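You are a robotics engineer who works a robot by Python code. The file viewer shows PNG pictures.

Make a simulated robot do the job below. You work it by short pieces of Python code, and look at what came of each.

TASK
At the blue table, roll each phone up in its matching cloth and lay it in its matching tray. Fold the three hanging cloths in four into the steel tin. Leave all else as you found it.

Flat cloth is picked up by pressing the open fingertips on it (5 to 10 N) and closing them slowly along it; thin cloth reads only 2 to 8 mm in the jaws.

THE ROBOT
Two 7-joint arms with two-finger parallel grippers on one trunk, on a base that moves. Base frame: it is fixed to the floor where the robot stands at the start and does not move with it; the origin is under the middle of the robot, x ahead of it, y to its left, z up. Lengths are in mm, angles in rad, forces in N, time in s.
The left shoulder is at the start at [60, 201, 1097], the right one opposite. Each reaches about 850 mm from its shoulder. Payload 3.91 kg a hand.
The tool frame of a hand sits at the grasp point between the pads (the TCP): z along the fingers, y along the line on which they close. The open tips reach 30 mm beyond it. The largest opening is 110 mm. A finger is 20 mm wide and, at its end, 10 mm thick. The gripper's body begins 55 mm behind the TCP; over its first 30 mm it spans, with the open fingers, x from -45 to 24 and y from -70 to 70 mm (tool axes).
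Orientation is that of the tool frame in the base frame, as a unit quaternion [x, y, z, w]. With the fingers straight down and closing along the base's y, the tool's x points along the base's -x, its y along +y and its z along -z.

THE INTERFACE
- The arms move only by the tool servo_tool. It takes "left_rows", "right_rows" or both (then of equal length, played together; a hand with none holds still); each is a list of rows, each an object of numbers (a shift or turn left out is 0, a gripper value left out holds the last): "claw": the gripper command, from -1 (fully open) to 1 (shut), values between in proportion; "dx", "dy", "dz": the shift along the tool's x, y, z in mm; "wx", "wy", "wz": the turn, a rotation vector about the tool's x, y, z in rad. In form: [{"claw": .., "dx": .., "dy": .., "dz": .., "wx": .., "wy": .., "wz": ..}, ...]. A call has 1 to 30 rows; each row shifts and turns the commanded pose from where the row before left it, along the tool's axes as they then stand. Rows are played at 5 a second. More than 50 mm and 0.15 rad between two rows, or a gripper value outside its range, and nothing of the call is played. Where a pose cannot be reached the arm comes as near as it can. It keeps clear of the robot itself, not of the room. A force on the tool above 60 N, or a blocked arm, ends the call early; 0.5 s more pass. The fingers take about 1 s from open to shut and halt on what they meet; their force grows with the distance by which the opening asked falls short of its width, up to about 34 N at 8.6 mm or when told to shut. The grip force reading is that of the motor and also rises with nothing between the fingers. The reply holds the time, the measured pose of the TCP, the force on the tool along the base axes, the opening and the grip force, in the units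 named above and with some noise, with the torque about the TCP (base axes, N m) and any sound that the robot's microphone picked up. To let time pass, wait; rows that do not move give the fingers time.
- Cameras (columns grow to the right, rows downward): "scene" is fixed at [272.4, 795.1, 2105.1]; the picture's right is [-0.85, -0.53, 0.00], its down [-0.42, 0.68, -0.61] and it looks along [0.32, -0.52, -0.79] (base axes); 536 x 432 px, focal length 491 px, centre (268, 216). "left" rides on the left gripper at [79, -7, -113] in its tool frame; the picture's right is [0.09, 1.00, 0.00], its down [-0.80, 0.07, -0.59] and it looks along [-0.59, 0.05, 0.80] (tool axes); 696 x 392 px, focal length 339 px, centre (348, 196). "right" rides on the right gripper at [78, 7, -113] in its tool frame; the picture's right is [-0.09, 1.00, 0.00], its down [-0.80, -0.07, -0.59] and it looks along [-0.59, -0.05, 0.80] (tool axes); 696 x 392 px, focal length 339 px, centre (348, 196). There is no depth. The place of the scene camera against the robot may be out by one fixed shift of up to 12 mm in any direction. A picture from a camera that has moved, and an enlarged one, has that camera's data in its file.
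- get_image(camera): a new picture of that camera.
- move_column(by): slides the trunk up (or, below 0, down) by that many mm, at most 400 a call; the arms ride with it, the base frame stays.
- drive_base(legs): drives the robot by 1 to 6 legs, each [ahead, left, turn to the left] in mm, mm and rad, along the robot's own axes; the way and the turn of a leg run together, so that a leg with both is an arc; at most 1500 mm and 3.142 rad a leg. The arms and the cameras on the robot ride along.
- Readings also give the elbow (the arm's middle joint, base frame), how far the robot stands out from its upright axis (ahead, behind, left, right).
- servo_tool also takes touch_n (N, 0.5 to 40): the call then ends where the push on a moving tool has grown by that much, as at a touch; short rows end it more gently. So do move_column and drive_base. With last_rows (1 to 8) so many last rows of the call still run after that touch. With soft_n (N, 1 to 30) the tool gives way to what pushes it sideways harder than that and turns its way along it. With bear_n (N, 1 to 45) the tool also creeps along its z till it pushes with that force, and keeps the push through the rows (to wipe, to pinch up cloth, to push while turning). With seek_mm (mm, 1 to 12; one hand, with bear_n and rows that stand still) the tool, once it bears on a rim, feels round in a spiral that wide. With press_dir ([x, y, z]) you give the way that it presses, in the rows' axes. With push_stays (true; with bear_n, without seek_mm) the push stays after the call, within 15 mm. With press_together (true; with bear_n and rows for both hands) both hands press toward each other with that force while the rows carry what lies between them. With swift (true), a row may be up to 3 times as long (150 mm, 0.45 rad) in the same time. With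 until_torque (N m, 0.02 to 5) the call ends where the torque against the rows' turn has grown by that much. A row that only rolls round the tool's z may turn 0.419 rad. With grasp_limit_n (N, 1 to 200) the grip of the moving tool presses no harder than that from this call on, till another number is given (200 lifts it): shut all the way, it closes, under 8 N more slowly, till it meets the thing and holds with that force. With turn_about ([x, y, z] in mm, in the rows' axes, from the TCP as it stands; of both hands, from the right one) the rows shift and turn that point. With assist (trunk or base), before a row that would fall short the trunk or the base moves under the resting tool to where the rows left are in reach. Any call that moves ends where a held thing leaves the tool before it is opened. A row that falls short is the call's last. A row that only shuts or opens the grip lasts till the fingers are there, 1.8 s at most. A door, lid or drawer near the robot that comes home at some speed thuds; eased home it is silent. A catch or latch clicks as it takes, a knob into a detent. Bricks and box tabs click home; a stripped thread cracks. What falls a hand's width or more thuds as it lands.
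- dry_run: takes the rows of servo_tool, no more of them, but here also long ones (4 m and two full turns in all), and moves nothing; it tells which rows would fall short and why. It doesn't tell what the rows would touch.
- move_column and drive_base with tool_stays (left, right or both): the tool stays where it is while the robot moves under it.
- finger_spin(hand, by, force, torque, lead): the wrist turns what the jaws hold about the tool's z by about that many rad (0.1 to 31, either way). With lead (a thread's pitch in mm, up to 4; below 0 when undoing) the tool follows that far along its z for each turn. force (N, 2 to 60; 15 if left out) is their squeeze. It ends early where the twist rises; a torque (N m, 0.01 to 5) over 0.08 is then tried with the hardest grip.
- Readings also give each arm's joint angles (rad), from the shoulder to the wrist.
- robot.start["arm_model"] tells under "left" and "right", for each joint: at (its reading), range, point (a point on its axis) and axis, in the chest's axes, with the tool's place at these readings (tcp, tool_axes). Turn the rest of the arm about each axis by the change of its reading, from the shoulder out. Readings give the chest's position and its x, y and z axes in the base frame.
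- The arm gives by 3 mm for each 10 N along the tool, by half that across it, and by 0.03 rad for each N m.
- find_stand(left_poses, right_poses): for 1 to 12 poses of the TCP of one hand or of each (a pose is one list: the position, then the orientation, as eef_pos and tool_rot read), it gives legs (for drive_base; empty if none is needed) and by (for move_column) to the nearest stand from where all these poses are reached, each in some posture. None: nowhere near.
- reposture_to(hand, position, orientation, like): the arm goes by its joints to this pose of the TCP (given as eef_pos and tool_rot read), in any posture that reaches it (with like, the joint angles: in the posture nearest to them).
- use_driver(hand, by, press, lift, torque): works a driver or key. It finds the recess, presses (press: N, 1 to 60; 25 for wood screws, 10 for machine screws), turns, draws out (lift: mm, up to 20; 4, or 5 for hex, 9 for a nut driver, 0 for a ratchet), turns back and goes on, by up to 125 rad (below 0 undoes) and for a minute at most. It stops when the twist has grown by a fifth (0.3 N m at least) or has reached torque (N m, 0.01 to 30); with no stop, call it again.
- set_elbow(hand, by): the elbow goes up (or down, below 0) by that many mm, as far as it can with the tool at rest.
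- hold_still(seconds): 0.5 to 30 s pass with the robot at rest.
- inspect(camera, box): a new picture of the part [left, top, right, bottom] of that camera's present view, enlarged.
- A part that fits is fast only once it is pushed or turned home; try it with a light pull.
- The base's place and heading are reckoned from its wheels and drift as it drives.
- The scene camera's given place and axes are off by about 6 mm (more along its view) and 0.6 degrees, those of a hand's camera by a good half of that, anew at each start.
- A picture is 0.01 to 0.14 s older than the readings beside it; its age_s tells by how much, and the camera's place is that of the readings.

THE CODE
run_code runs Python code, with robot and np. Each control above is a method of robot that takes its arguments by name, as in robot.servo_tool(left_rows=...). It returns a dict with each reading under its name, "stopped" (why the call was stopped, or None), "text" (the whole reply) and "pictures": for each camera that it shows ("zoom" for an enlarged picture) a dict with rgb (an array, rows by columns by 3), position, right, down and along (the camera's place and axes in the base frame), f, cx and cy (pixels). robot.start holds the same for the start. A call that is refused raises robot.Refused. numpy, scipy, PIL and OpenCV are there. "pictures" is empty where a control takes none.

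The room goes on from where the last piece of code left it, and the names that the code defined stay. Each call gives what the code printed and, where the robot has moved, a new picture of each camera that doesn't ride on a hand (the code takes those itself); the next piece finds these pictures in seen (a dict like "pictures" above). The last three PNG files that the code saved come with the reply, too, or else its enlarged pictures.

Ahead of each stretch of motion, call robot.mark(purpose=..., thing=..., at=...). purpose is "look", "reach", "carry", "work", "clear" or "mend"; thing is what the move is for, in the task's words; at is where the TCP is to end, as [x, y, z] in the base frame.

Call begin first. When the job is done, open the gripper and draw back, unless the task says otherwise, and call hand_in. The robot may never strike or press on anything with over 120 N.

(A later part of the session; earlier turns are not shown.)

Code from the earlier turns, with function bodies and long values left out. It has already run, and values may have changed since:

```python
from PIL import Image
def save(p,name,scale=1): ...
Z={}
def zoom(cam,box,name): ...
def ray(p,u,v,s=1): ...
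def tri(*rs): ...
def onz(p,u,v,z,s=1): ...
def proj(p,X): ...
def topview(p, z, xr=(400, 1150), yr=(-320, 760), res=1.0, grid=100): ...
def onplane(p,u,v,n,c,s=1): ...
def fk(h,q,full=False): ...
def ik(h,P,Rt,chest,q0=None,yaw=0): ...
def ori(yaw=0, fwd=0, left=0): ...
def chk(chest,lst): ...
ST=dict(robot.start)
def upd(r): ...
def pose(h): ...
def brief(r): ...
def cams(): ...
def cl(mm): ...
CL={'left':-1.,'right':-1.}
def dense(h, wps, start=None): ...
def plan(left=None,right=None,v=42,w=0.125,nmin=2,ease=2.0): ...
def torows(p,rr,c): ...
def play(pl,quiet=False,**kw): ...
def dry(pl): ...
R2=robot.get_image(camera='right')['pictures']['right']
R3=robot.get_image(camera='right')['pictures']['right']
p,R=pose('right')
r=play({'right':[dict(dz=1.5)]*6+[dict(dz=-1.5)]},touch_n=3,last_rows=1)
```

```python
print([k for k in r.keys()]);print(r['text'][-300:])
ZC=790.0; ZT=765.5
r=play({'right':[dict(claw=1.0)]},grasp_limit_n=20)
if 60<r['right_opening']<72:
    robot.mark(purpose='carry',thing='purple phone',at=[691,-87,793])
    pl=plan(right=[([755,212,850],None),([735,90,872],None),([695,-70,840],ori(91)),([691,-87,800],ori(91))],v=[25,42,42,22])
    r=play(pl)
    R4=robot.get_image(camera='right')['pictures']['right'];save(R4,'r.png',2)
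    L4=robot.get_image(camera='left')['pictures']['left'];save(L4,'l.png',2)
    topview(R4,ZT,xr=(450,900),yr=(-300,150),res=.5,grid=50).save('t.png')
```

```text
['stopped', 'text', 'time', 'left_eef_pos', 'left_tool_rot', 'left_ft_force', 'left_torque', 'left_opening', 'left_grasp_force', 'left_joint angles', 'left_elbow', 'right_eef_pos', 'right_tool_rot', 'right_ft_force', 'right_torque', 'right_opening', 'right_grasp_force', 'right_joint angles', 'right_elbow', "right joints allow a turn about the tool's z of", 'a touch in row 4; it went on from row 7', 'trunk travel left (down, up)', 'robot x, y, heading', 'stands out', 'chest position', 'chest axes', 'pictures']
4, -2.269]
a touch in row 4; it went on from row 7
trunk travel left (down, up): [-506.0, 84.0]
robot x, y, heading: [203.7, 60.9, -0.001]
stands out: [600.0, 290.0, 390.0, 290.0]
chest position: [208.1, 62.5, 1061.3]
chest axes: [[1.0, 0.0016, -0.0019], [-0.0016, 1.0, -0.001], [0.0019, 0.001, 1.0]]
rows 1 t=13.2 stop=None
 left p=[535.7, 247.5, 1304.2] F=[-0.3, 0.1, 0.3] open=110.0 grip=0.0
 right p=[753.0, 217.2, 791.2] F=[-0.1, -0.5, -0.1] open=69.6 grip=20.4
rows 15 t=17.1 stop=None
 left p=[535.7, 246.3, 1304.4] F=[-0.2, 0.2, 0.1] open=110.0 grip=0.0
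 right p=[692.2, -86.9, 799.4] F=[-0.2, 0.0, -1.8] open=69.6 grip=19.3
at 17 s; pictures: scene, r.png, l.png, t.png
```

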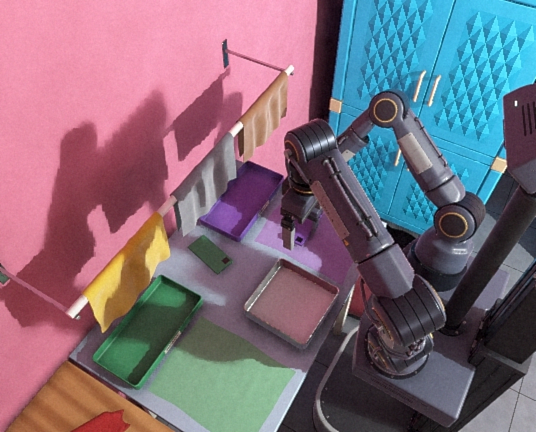

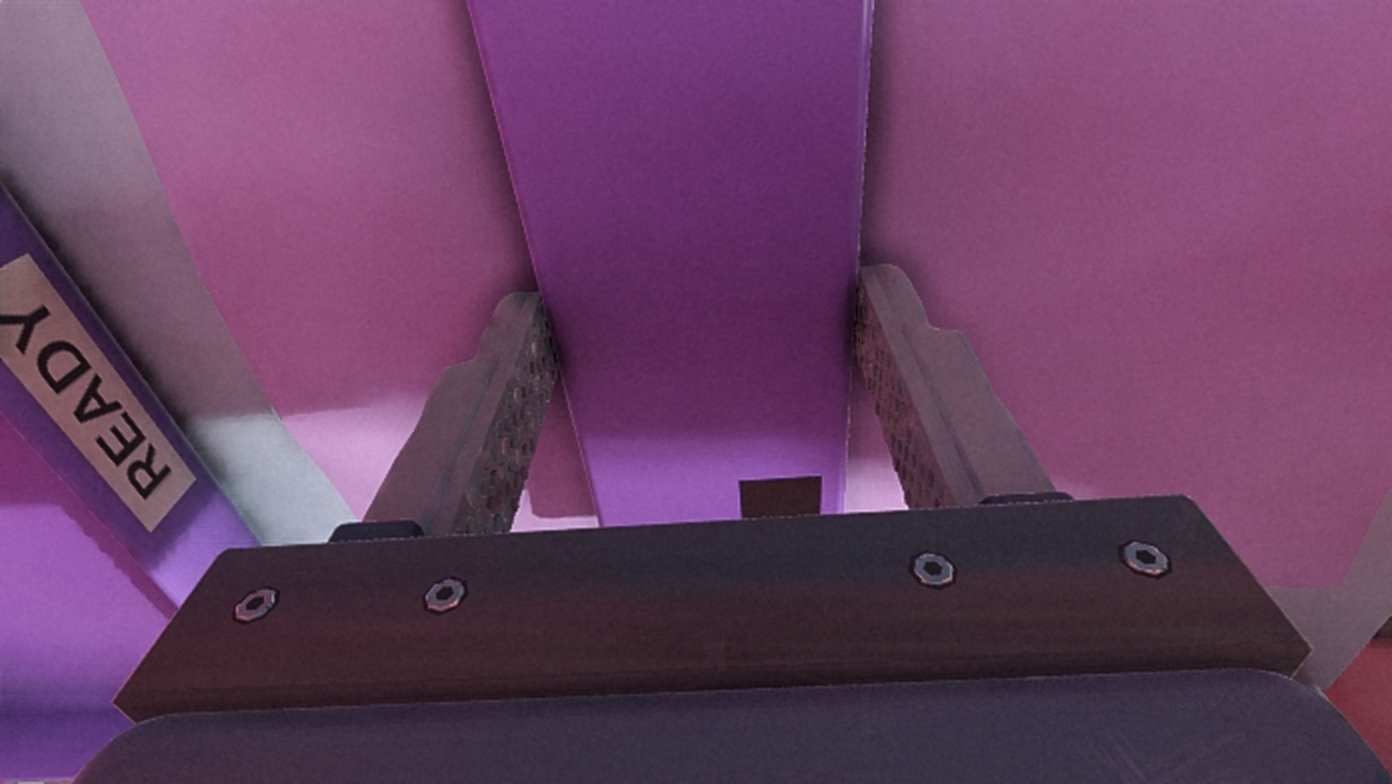

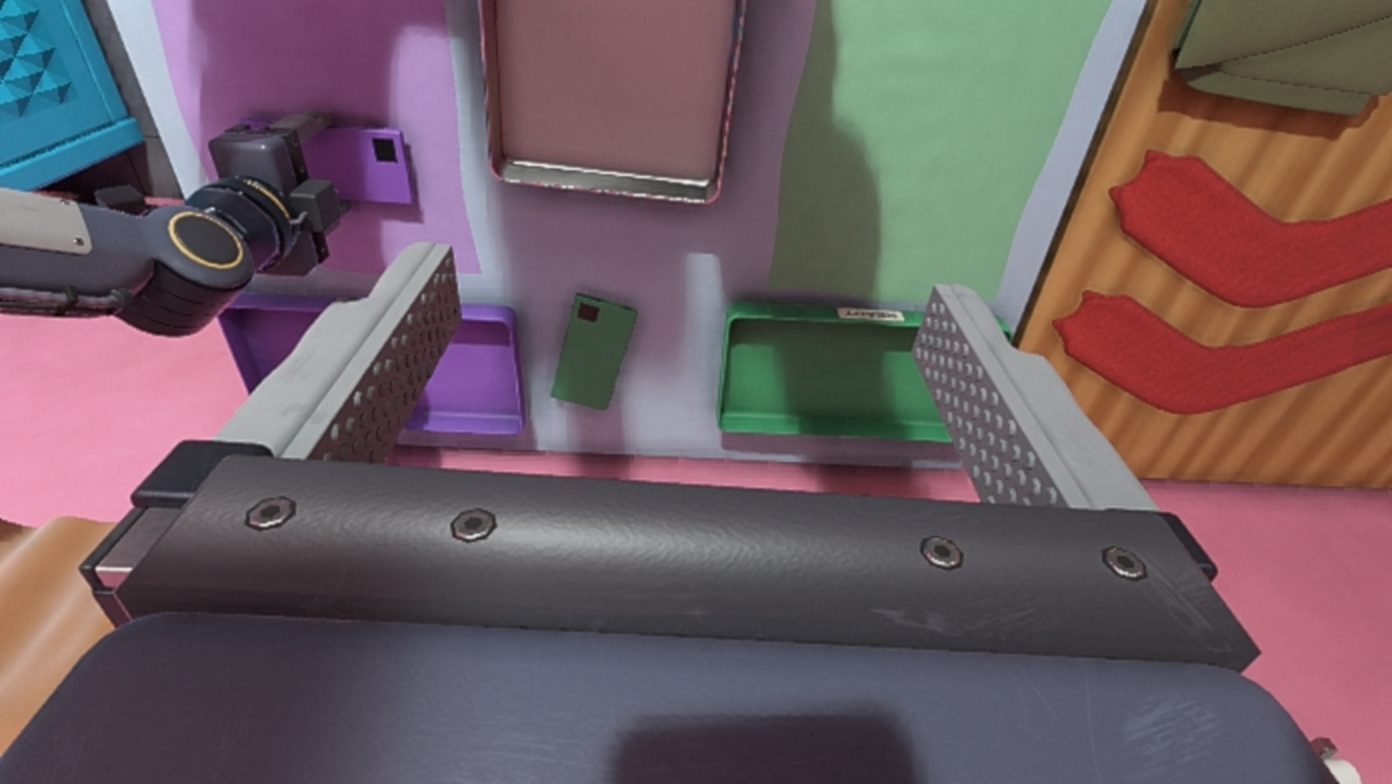

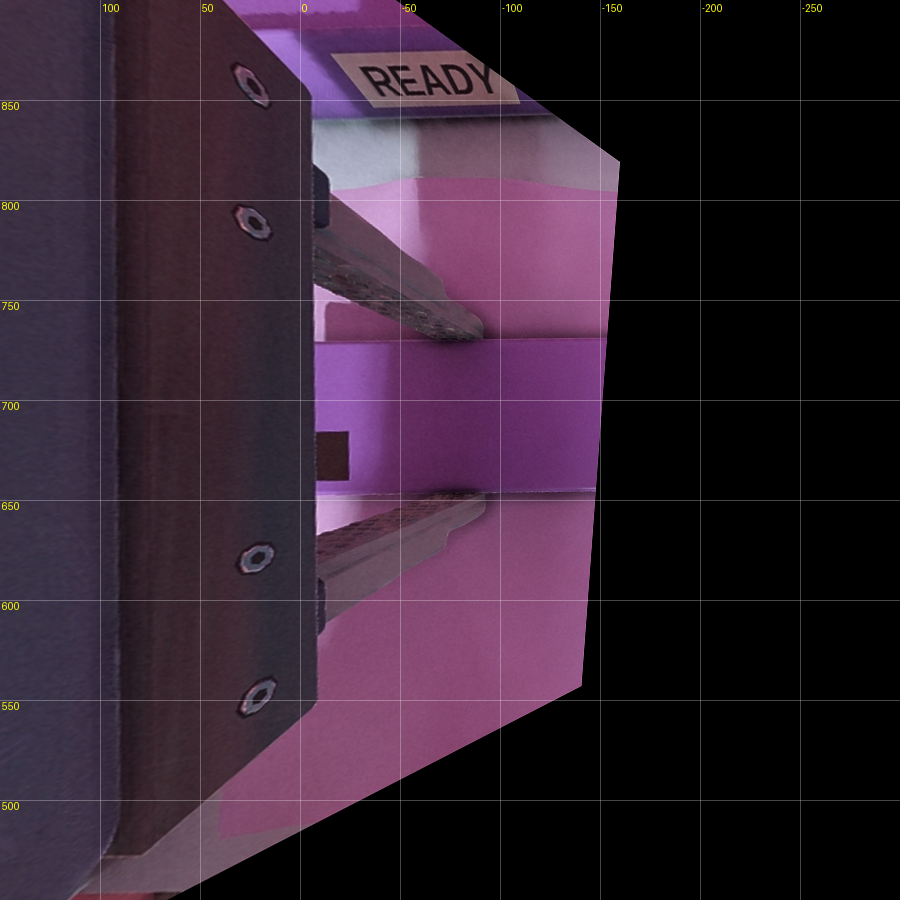

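```python
r=play({'right':[dict(dz=3),dict(dz=2),dict(dz=1.5),dict(dz=1.5),dict(dz=1.5)]},touch_n=2.5)
print([k for k in r if 'touch' in k])
robot.mark(purpose='clear',thing='purple phone',at=[691,-87,830])
r=play({'right':[dict(claw=cl(80))]},grasp_limit_n=200)
robot.mark(purpose='reach',thing='purple cloth',at=[782,-188,792])
pl=plan(right=[([692,-87,815],None,80),([705,-105,840],None,80),([755,-165,835],None,40),([782,-188,806],None,26)],
        left=[([560,225,1230],ori(-15),90),([650,120,1020],ori(-60),50),([745,35,865],ori(-89),26),([778,17,806],ori(-89),26)],v=[44,44,44,25])
r=play(pl)
L5,R5=cams();save(L5,'l.png',1.6);save(R5,'r.png',1.6)
def both(L,R,z,xr,yr,res=.5,name='t.png',grid=50):
    a=topview(L,z,xr,yr,res,grid);b=topview(R,z,xr,yr,res,grid)
    im=Image.new('RGB',(a.width*2+10,a.height));im.paste(a,(0,0));im.paste(b,(a.width+10,0));im.save(name)
both(L5,R5,ZT+1,(620,860),(-260,90))
```

```text
rows 5 t=18.7 stop=stopped in row 5 (right hand): the force on the tool changed by as much as was asked; the commanded pose now lies on the row's line, as far along as the tool got
 left p=[535.7, 246.4, 1304.3] F=[0.0, 0.0, 0.1] open=110.0 grip=0.1
 right p=[692.2, -87.8, 792.0] F=[-0.2, 0.2, -0.6] open=69.6 grip=20.1
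[]
rows 1 t=19.5 stop=None
 left p=[535.7, 246.3, 1304.4] F=[0.1, 0.4, 0.0] open=110.0 grip=0.0
 right p=[691.6, -87.4, 792.4] F=[-0.1, 0.0, -0.2] open=79.6 grip=0.1
rows 18 t=24.1 stop=None
 left p=[777.5, 17.1, 807.0] F=[-0.2, 0.1, 0.1] open=27.0 grip=0.0
 right p=[782.5, -187.6, 806.0] F=[-0.1, 0.1, 0.1] open=27.6 grip=0.1
at 24 s; pictures: scene, l.png, r.png, t.png
```

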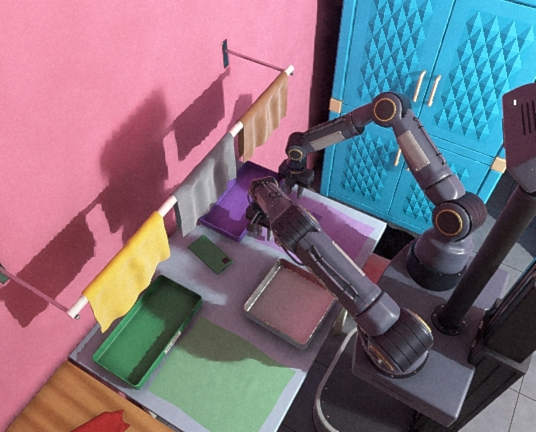

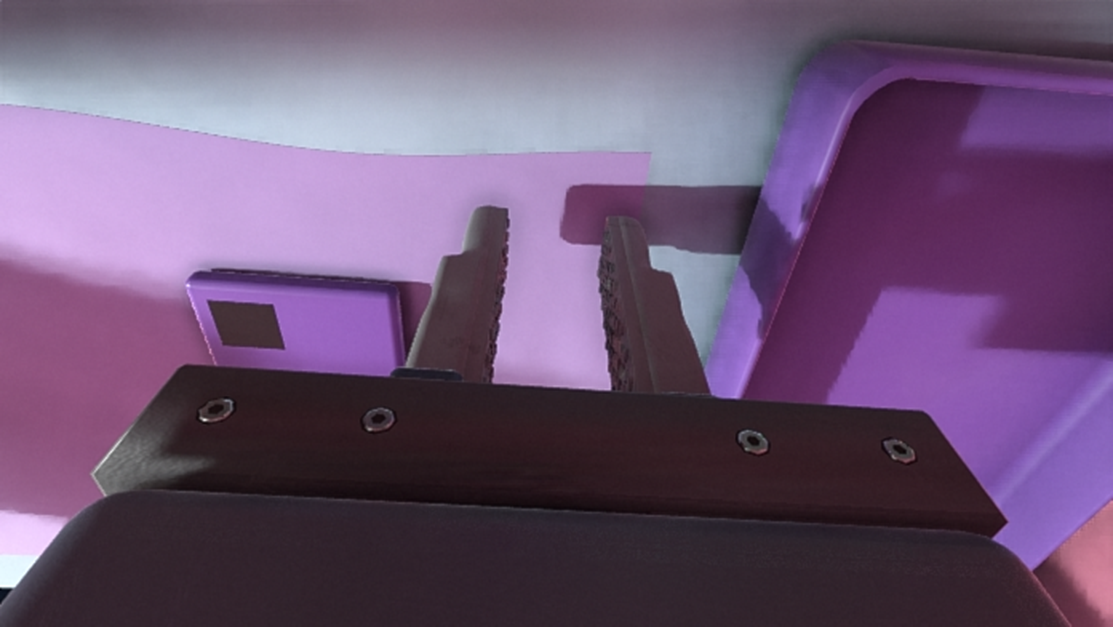

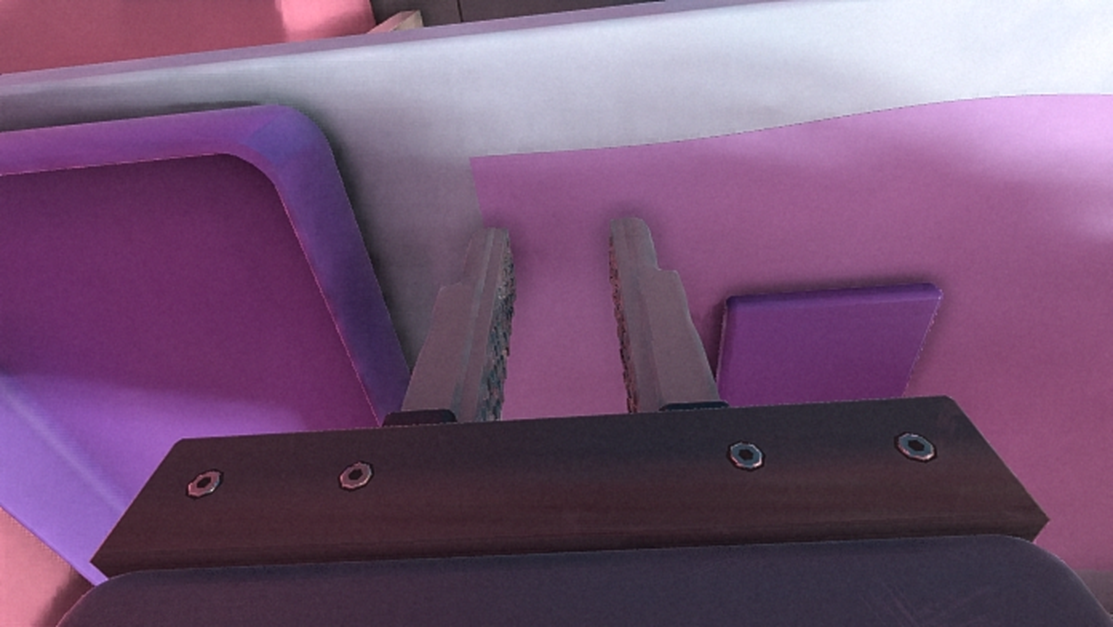

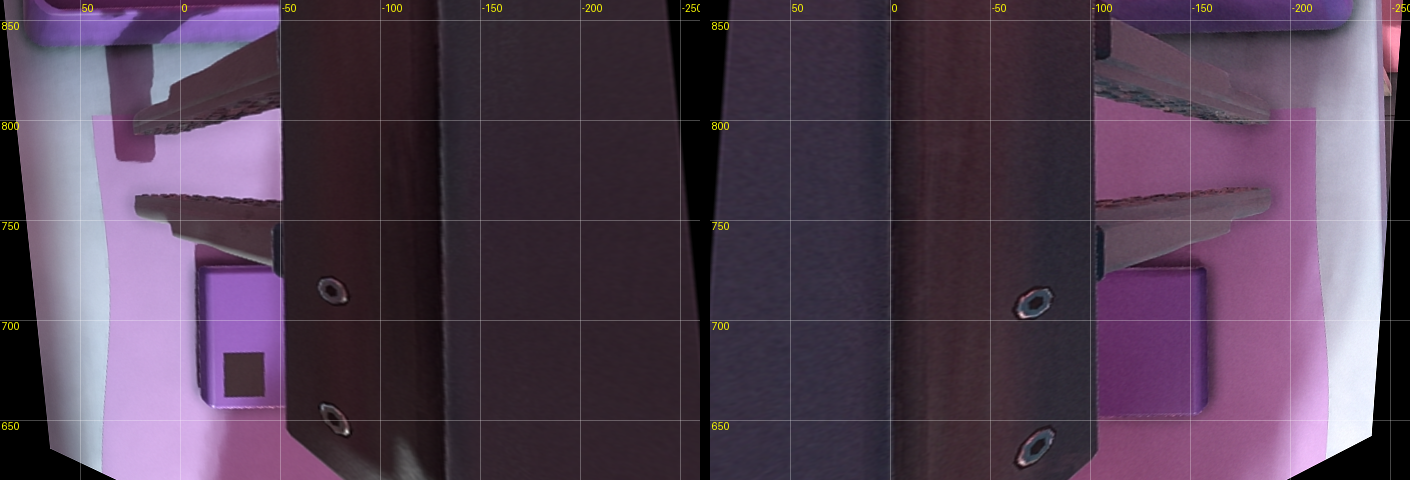

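```python
pl=plan(left=[([782.5,21,792],ori(-89))],right=[([785,-190,792],ori(91))],v=10,ease=1);play(pl)
def pinch(hands,keep=None,force=7,settle=3,step=4.5):
    # keep: base-frame direction toward the finger that stays put (per hand), or None
    rows={}
    o={h:ST[h+'_opening'] for h in hands}
    n=int(np.ceil((max(o.values())-2)/step))
    for h in hands:
        p,R=pose(h);k=np.zeros(3) if keep is None else R.T@np.array(keep[h] if isinstance(keep,dict) else keep,float)
        rr=[dict(claw=CL[h]) for _ in range(settle)]
        sh=(o[h]-3)/2/n
        for i in range(n+1):
            c=cl(max(0,o[h]*(1-(i+1)/n)))
            d=k*sh if i>0 else k*0
            rr.append(dict(claw=c,dx=float(d[0]),dy=float(d[1])))
        rr+=[dict(claw=1.0)]*2
        rows[h]=rr
    return play(rows,bear_n=force)
r=pinch(['left','right'],keep=[-1,0,0])
L6,R6=cams();save(L6,'l.png',1.6);save(R6,'r.png',1.6)
print(r['text'][-500:])
```

```text
rows 3 t=25.8 stop=None
 left p=[782.9, 21.4, 792.0] F=[-0.2, 0.2, 0.0] open=26.0 grip=0.1
 right p=[785.3, -189.7, 792.2] F=[-0.1, 0.1, -0.2] open=27.6 grip=0.1
rows 12 t=28.8 stop=None
 left p=[772.1, 20.3, 791.8] F=[1.2, -1.3, 7.7] open=1.2 grip=33.9
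 right p=[774.3, -189.1, 791.1] F=[1.0, 1.6, 5.4] open=0.0 grip=26.4
force: 26.4
right_joint angles: [0.281, 1.035, 0.246, 1.335, -0.756, 0.874, -1.229]
right_elbow: [546.0, -274.0, 1196.0]
left joints allow a turn about the tool's z of: [2.443, -4.538]
right joints allow a turn about the tool's z of: [5.236, -1.92]
trunk travel left (down, up): [-505.0, 85.0]
robot x, y, heading: [203.7, 60.9, -0.001]
stands out: [620.0, 290.0, 290.0, 410.0]
chest position: [208.4, 60.7, 1061.2]
chest axes: [[1.0, 0.0017, -0.0022], [-0.0017, 1.0, 0.0006], [0.0022, -0.0006, 1.0]]
at 29 s; pictures: scene, l.png, r.png
```

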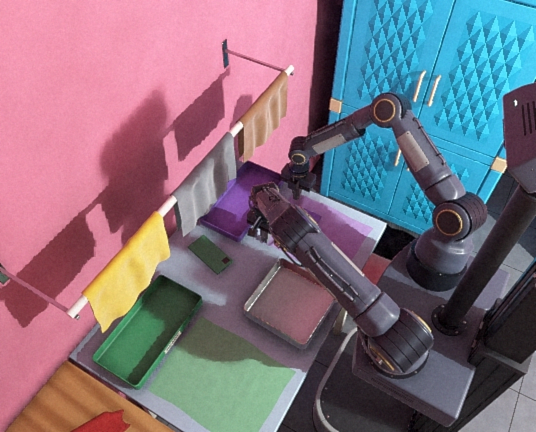

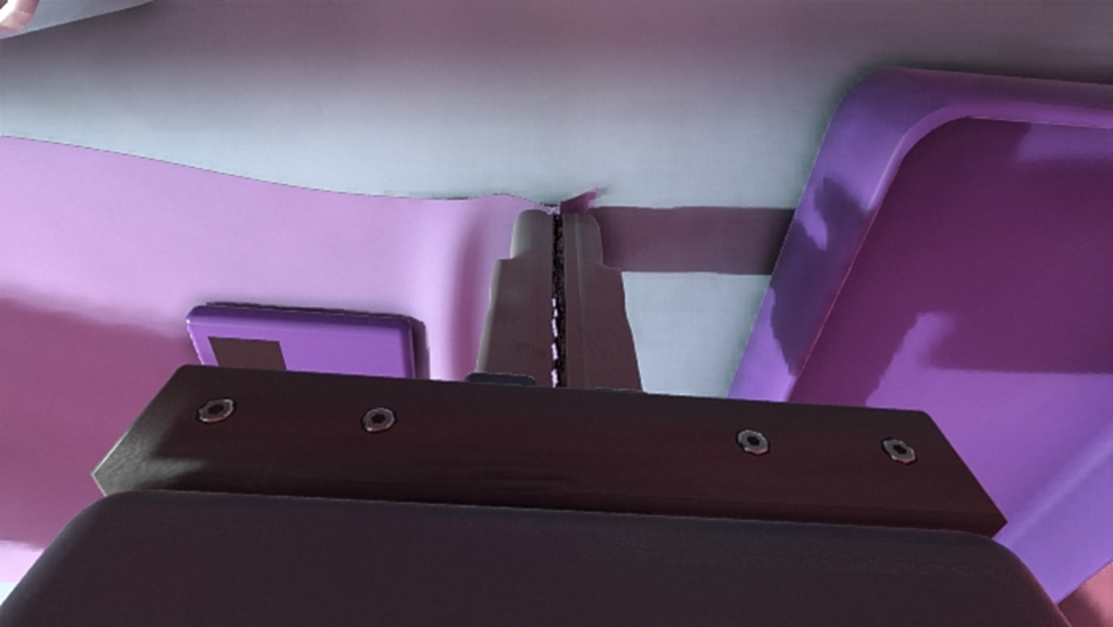

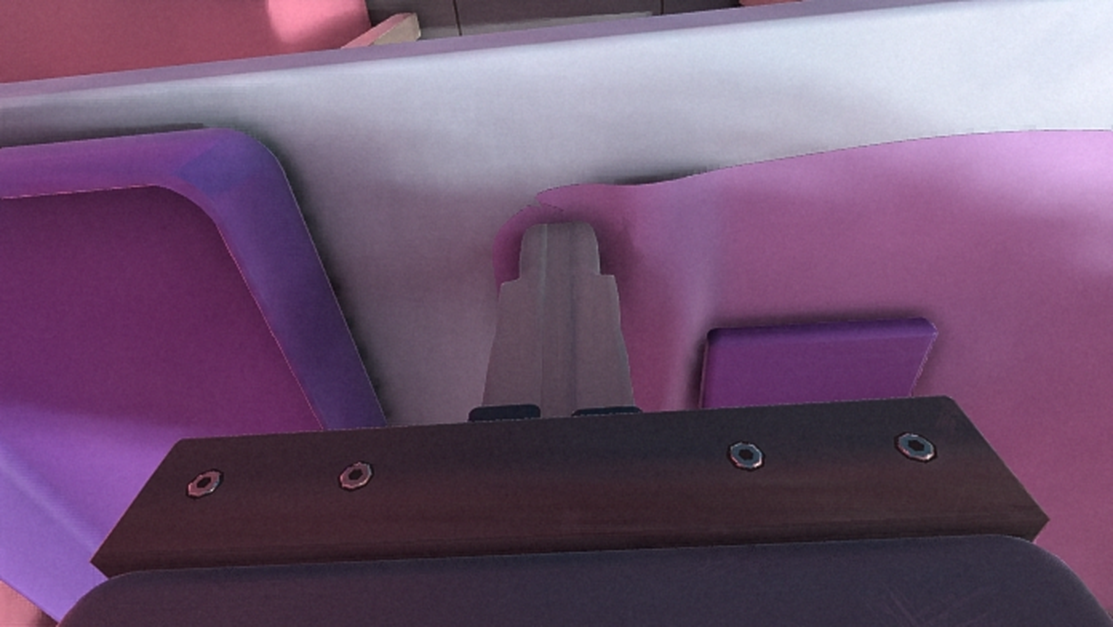

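```python
def ztips(h,name,box=None):
    r=robot.inspect(camera=h,box=box or [258,85,438,187]);Z[name]=r['pictures']['zoom'];save(Z[name],name+'.png',1.6)
ztips('left','lz');ztips('right','rz')
def zs(box,name='sz',k=2):
    r=robot.inspect(camera='scene',box=box);Z[name]=r['pictures']['zoom'];save(Z[name],name+'.png',k)
zs([240,165,360,265])
```

```text
at 29 s; pictures: lz.png, rz.png, sz.png
```

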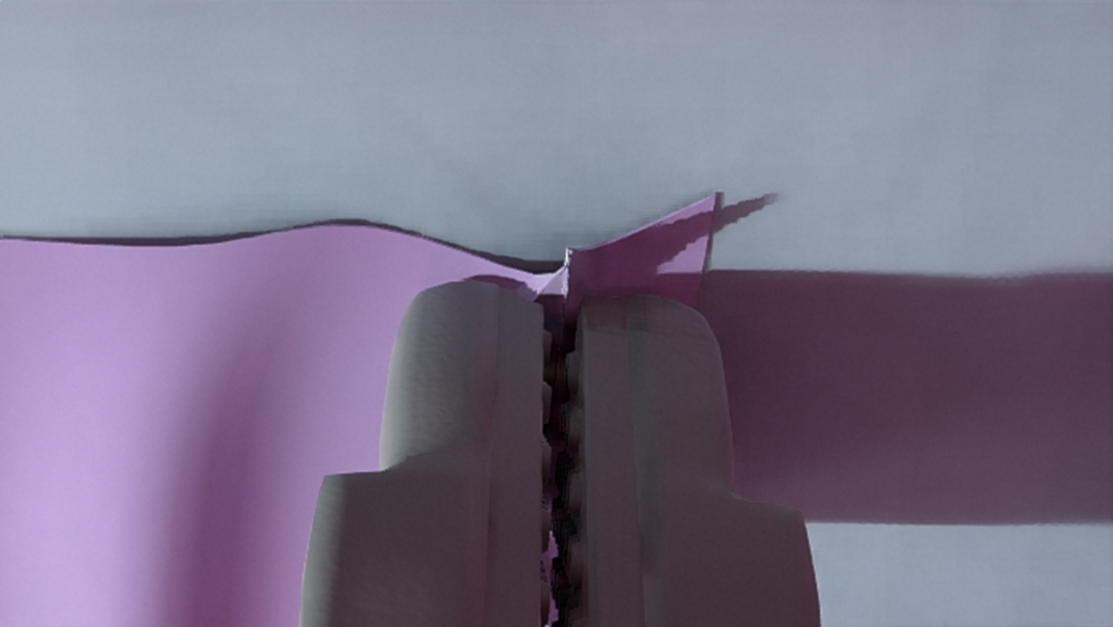

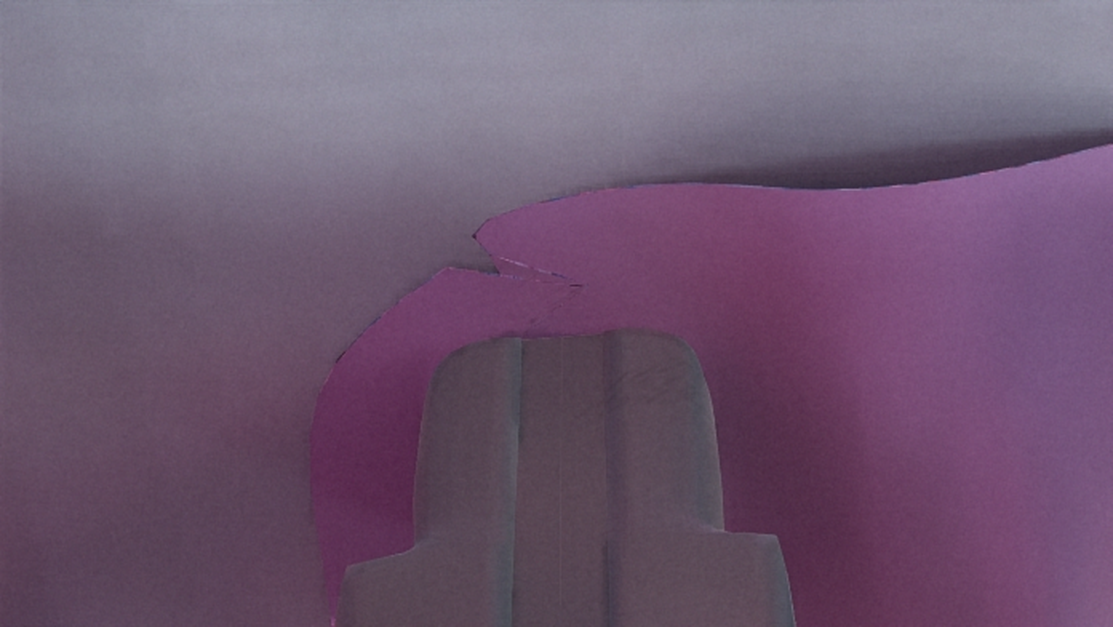

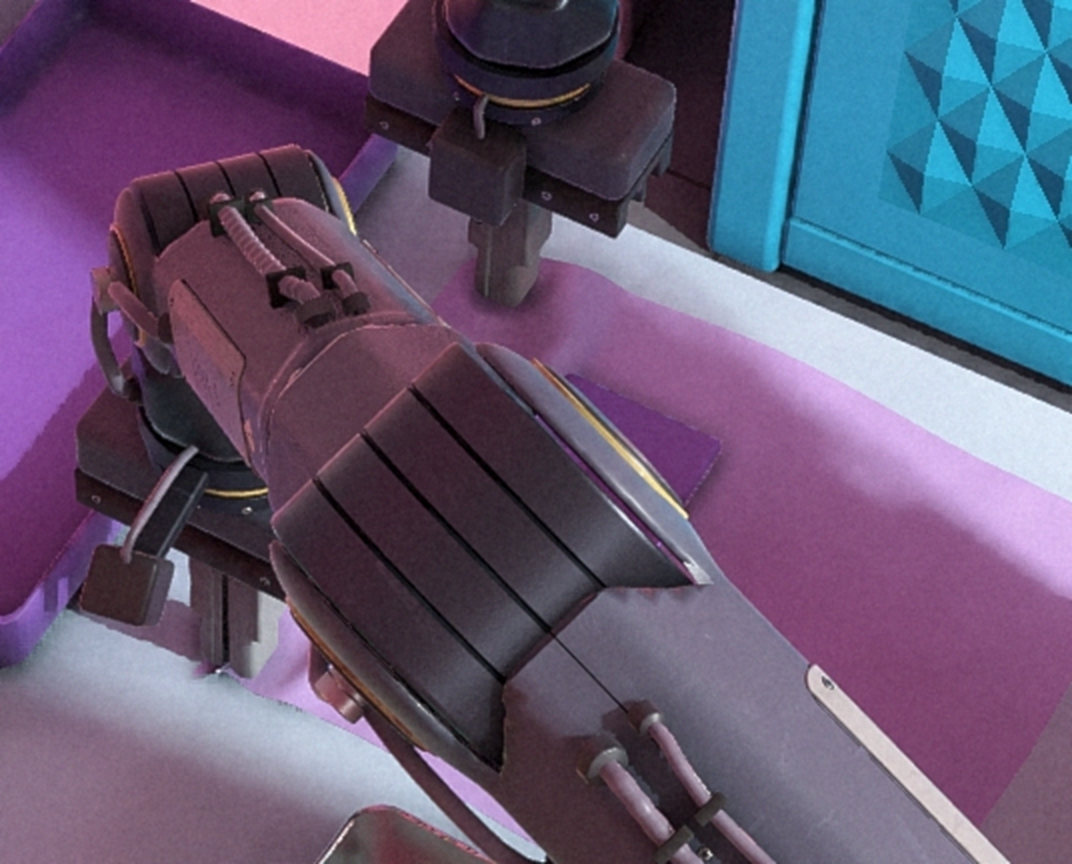

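```python
robot.mark(purpose='mend',thing='purple cloth',at=[772,-188,791])
pl=plan(right=[([774,-189,800],ori(91),10),([772,-187,802],None,38)],v=5,ease=1);play(pl)
R7=robot.get_image(camera='right')['pictures']['right'];save(R7,'r.png',1.6);ztips('right','rz')
topview(R7,ZT+1,(660,860),(-260,-80),.3,50).save('t.png')
```

```text
rows 4 t=30.1 stop=None
 left p=[772.1, 20.3, 791.8] F=[1.3, -1.0, 6.9] open=1.2 grip=33.9
 right p=[770.9, -188.2, 799.4] F=[-0.1, 0.0, -0.4] open=38.2 grip=0.0
at 30 s; pictures: scene, r.png, rz.png, t.png
```

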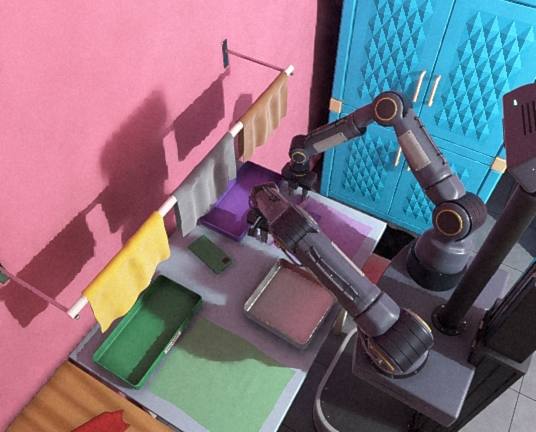

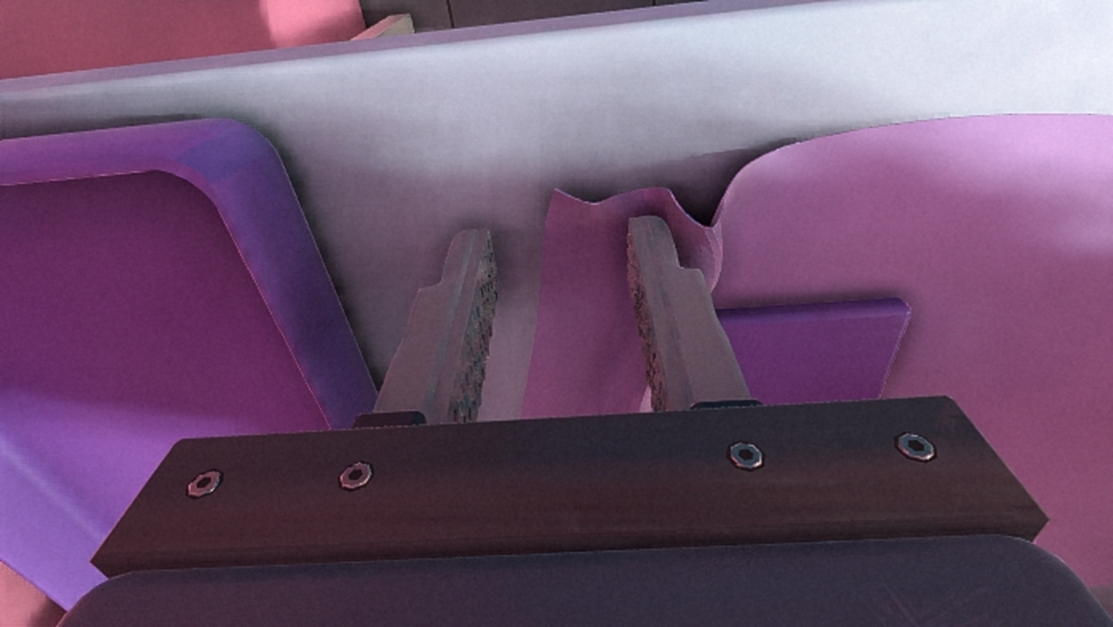

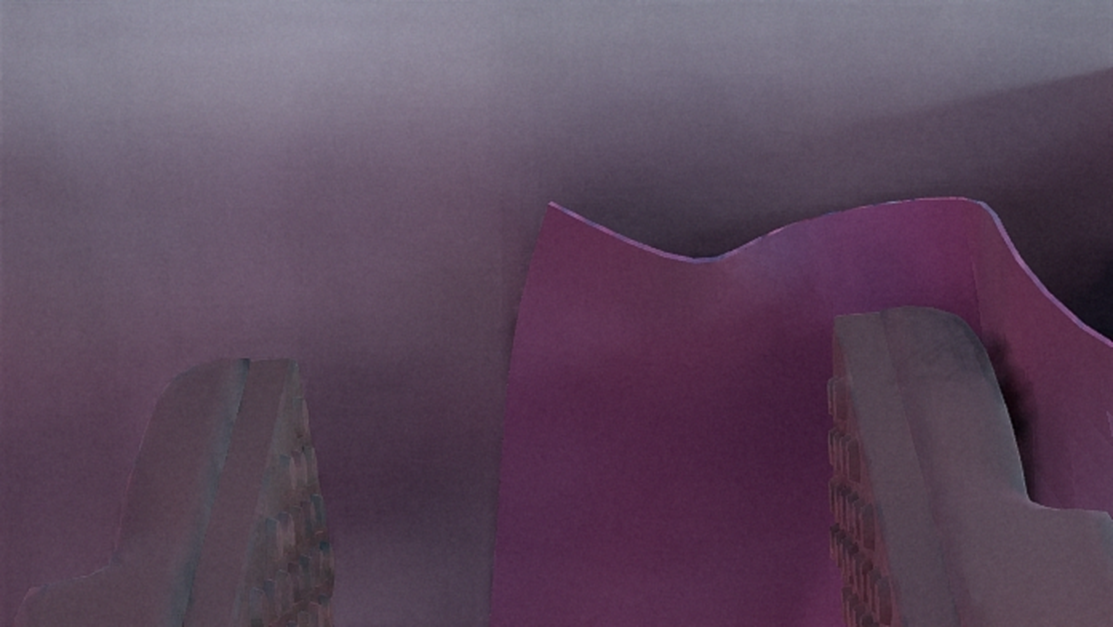

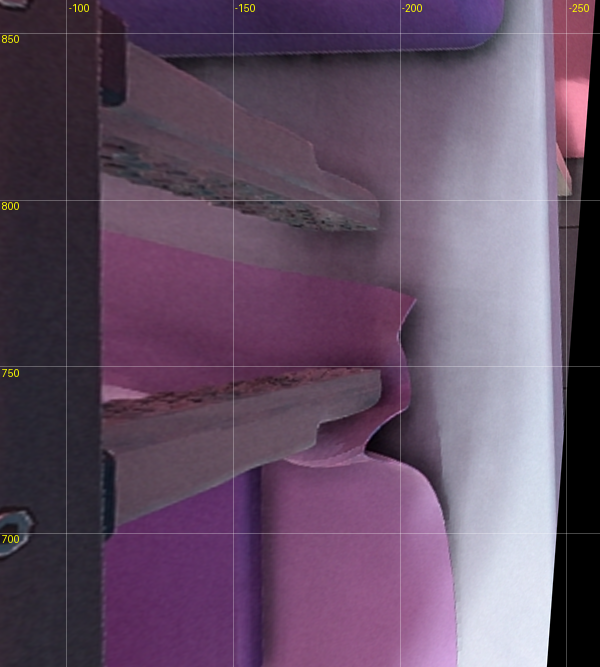

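```python
pl=plan(right=[([769,-186,792],ori(91))],v=6,ease=1);play(pl)
R7=robot.get_image(camera='right')['pictures']['right'];save(R7,'r0.png',1.6)
r=pinch(['right'],keep=None,force=9,step=4)
R8=robot.get_image(camera='right')['pictures']['right'];save(R8,'r.png',1.6);ztips('right','rz')
```

```text
rows 3 t=31.2 stop=None
 left p=[772.1, 20.3, 791.8] F=[1.0, -0.9, 7.9] open=1.2 grip=33.8
 right p=[768.7, -185.8, 791.1] F=[-0.3, -0.1, -0.1] open=38.2 grip=0.0
rows 16 t=39.6 stop=None
 left p=[771.7, 20.6, 791.8] F=[0.6, -0.8, 7.0] open=1.2 grip=33.5
 right p=[769.6, -184.8, 790.9] F=[-1.4, 1.2, 9.0] open=3.0 grip=5.0
at 40 s; pictures: scene, r0.png, r.png, rz.png
```

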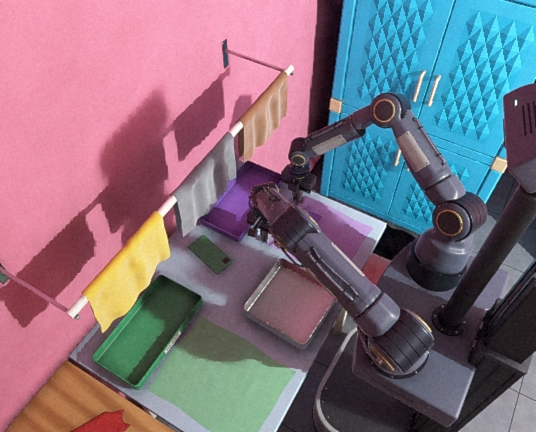

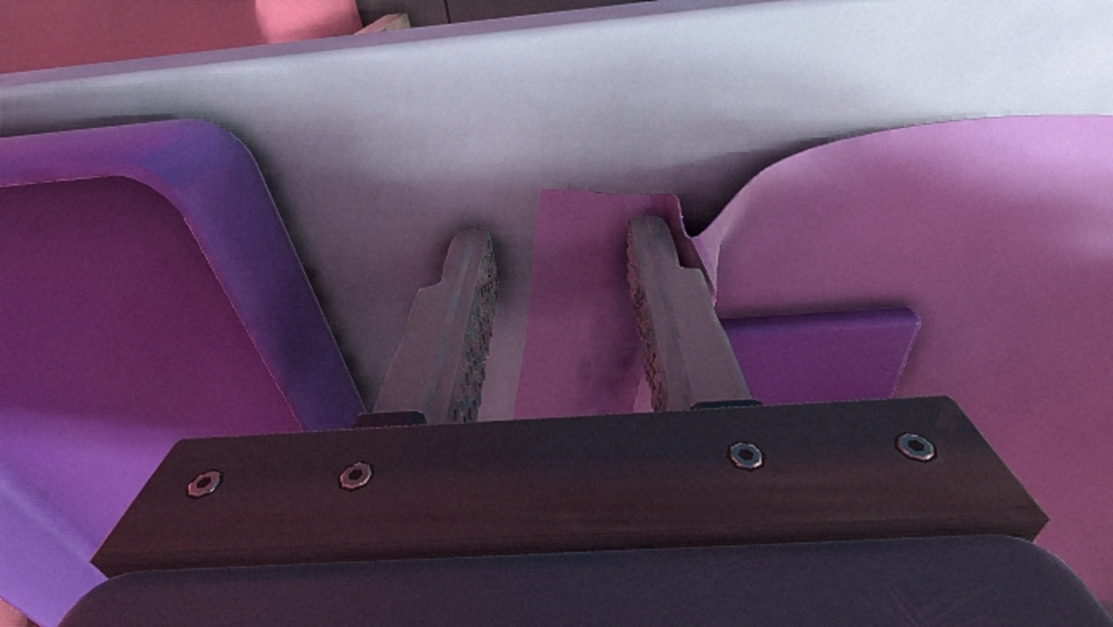

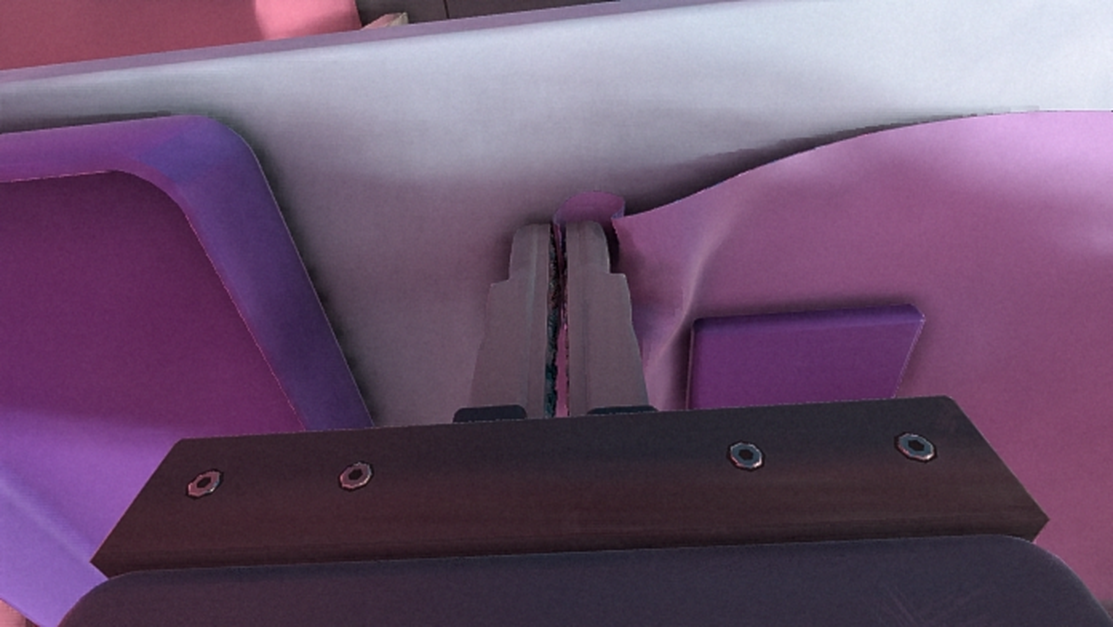

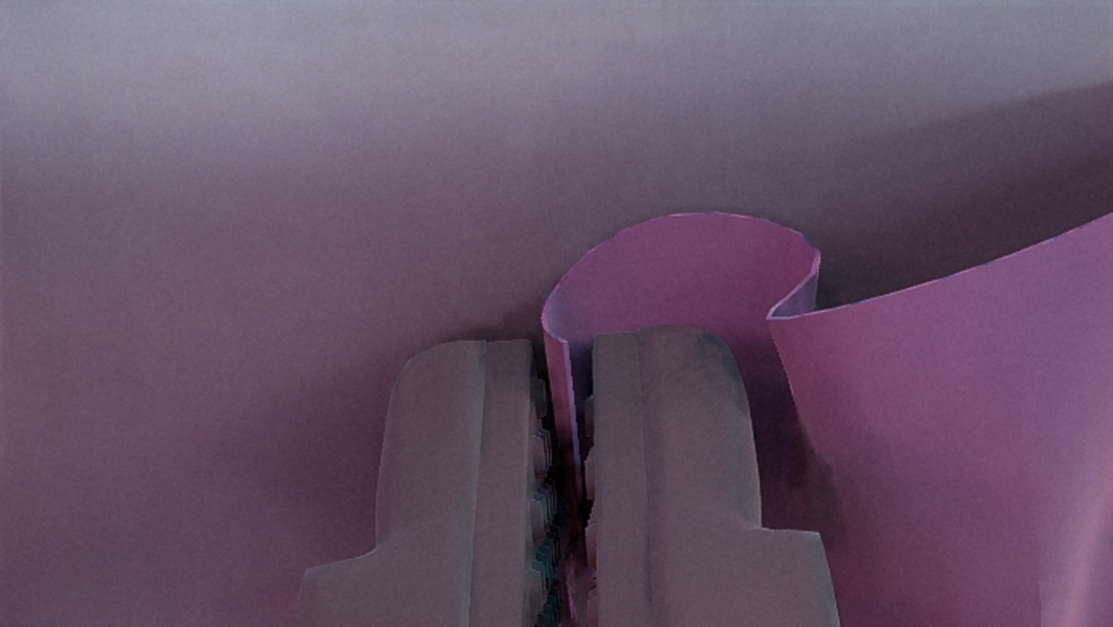

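```python
print([k for k in r if k not in robot.start]);print(r['text'][-420:])
r=play({'right':[dict(claw=1.0)]})
ztips('right','rz')
```

```text
['left_mean force', 'right_mean force', "right joints allow a turn about the tool's z of"]
t_joint angles: [0.271, 1.031, 0.239, 1.347, -0.752, 0.876, -1.213]
right_elbow: [546.0, -272.0, 1198.0]
right joints allow a turn about the tool's z of: [5.236, -1.92]
trunk travel left (down, up): [-505.0, 85.0]
robot x, y, heading: [203.7, 60.9, -0.001]
stands out: [620.0, 290.0, 290.0, 410.0]
chest position: [208.0, 60.8, 1061.2]
chest axes: [[1.0, 0.0016, -0.0018], [-0.0016, 1.0, 0.0006], [0.0018, -0.0006, 1.0]]
rows 1 t=39.9 stop=None
 left p=[771.7, 20.6, 791.8] F=[0.6, -0.8, 6.9] open=1.2 grip=34.3
 right p=[769.6, -184.8, 790.9] F=[-1.6, 1.2, 9.1] open=3.0 grip=4.8
at 40 s; pictures: scene, rz.png
```

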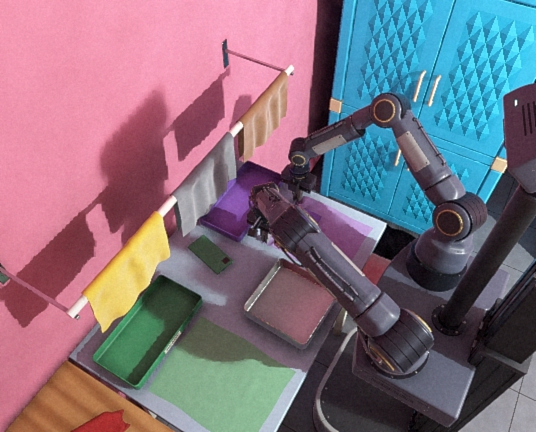

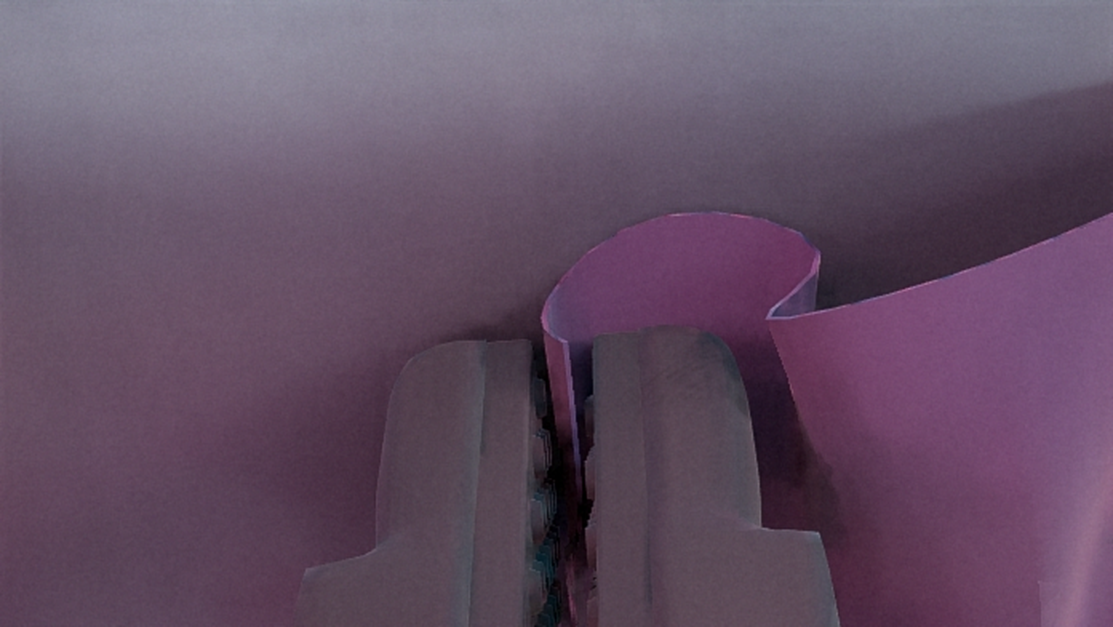

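```python
r=play({'right':[dict(claw=cl(7.5)),dict(claw=1.0),dict(claw=1.0)]})
ztips('right','rz')
```

```text
rows 3 t=42.0 stop=None
 left p=[771.7, 20.5, 791.8] F=[0.4, -0.5, 7.1] open=1.2 grip=34.1
 right p=[770.1, -185.2, 791.0] F=[-0.6, 0.7, 1.8] open=1.6 grip=24.6
at 42 s; pictures: scene, rz.png
```

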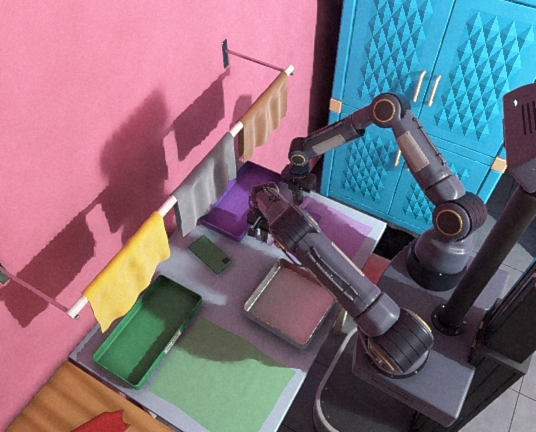

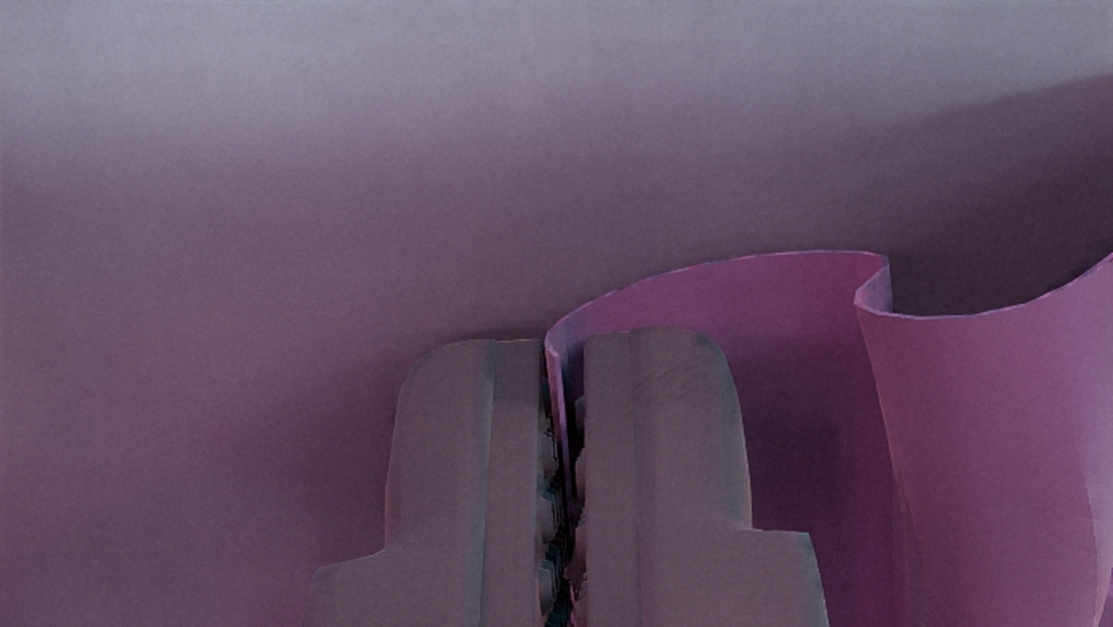

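```python
TL=24.5
def T(x,y,zrel,R,o=None):
    # waypoint by fingertip position; zrel above the table
    return (np.array([x,y,ZT+zrel])-TL*R[:,2],R,o)
robot.mark(purpose='work',thing='purple cloth',at=[660,-188,800])
pl=plan(left=[T(756,21,20,ori(-89,4)),T(730,21,31,ori(-89,14)),T(708,21,27,ori(-89,26)),T(693,21,16,ori(-89,35))],
        right=[T(750,-187,30,ori(91,4)),T(722,-189,46,ori(91,14)),T(692,-189,36,ori(91,26)),T(671,-189,16,ori(91,35))],v=16,w=.08)
dry(pl);r=play(pl)
L6,R6=cams();save(L6,'l.png',1.6);save(R6,'r.png',1.6);zs([240,165,380,285])
```

```text
12 every row is in reach
rows 12 t=45.7 stop=None
 left p=[678.1, 21.0, 798.2] F=[0.2, -0.8, -0.2] open=1.2 grip=33.6
 right p=[655.9, -189.3, 796.9] F=[-0.4, 0.9, 0.0] open=1.6 grip=24.1
at 46 s; pictures: scene, l.png, r.png, sz.png
```

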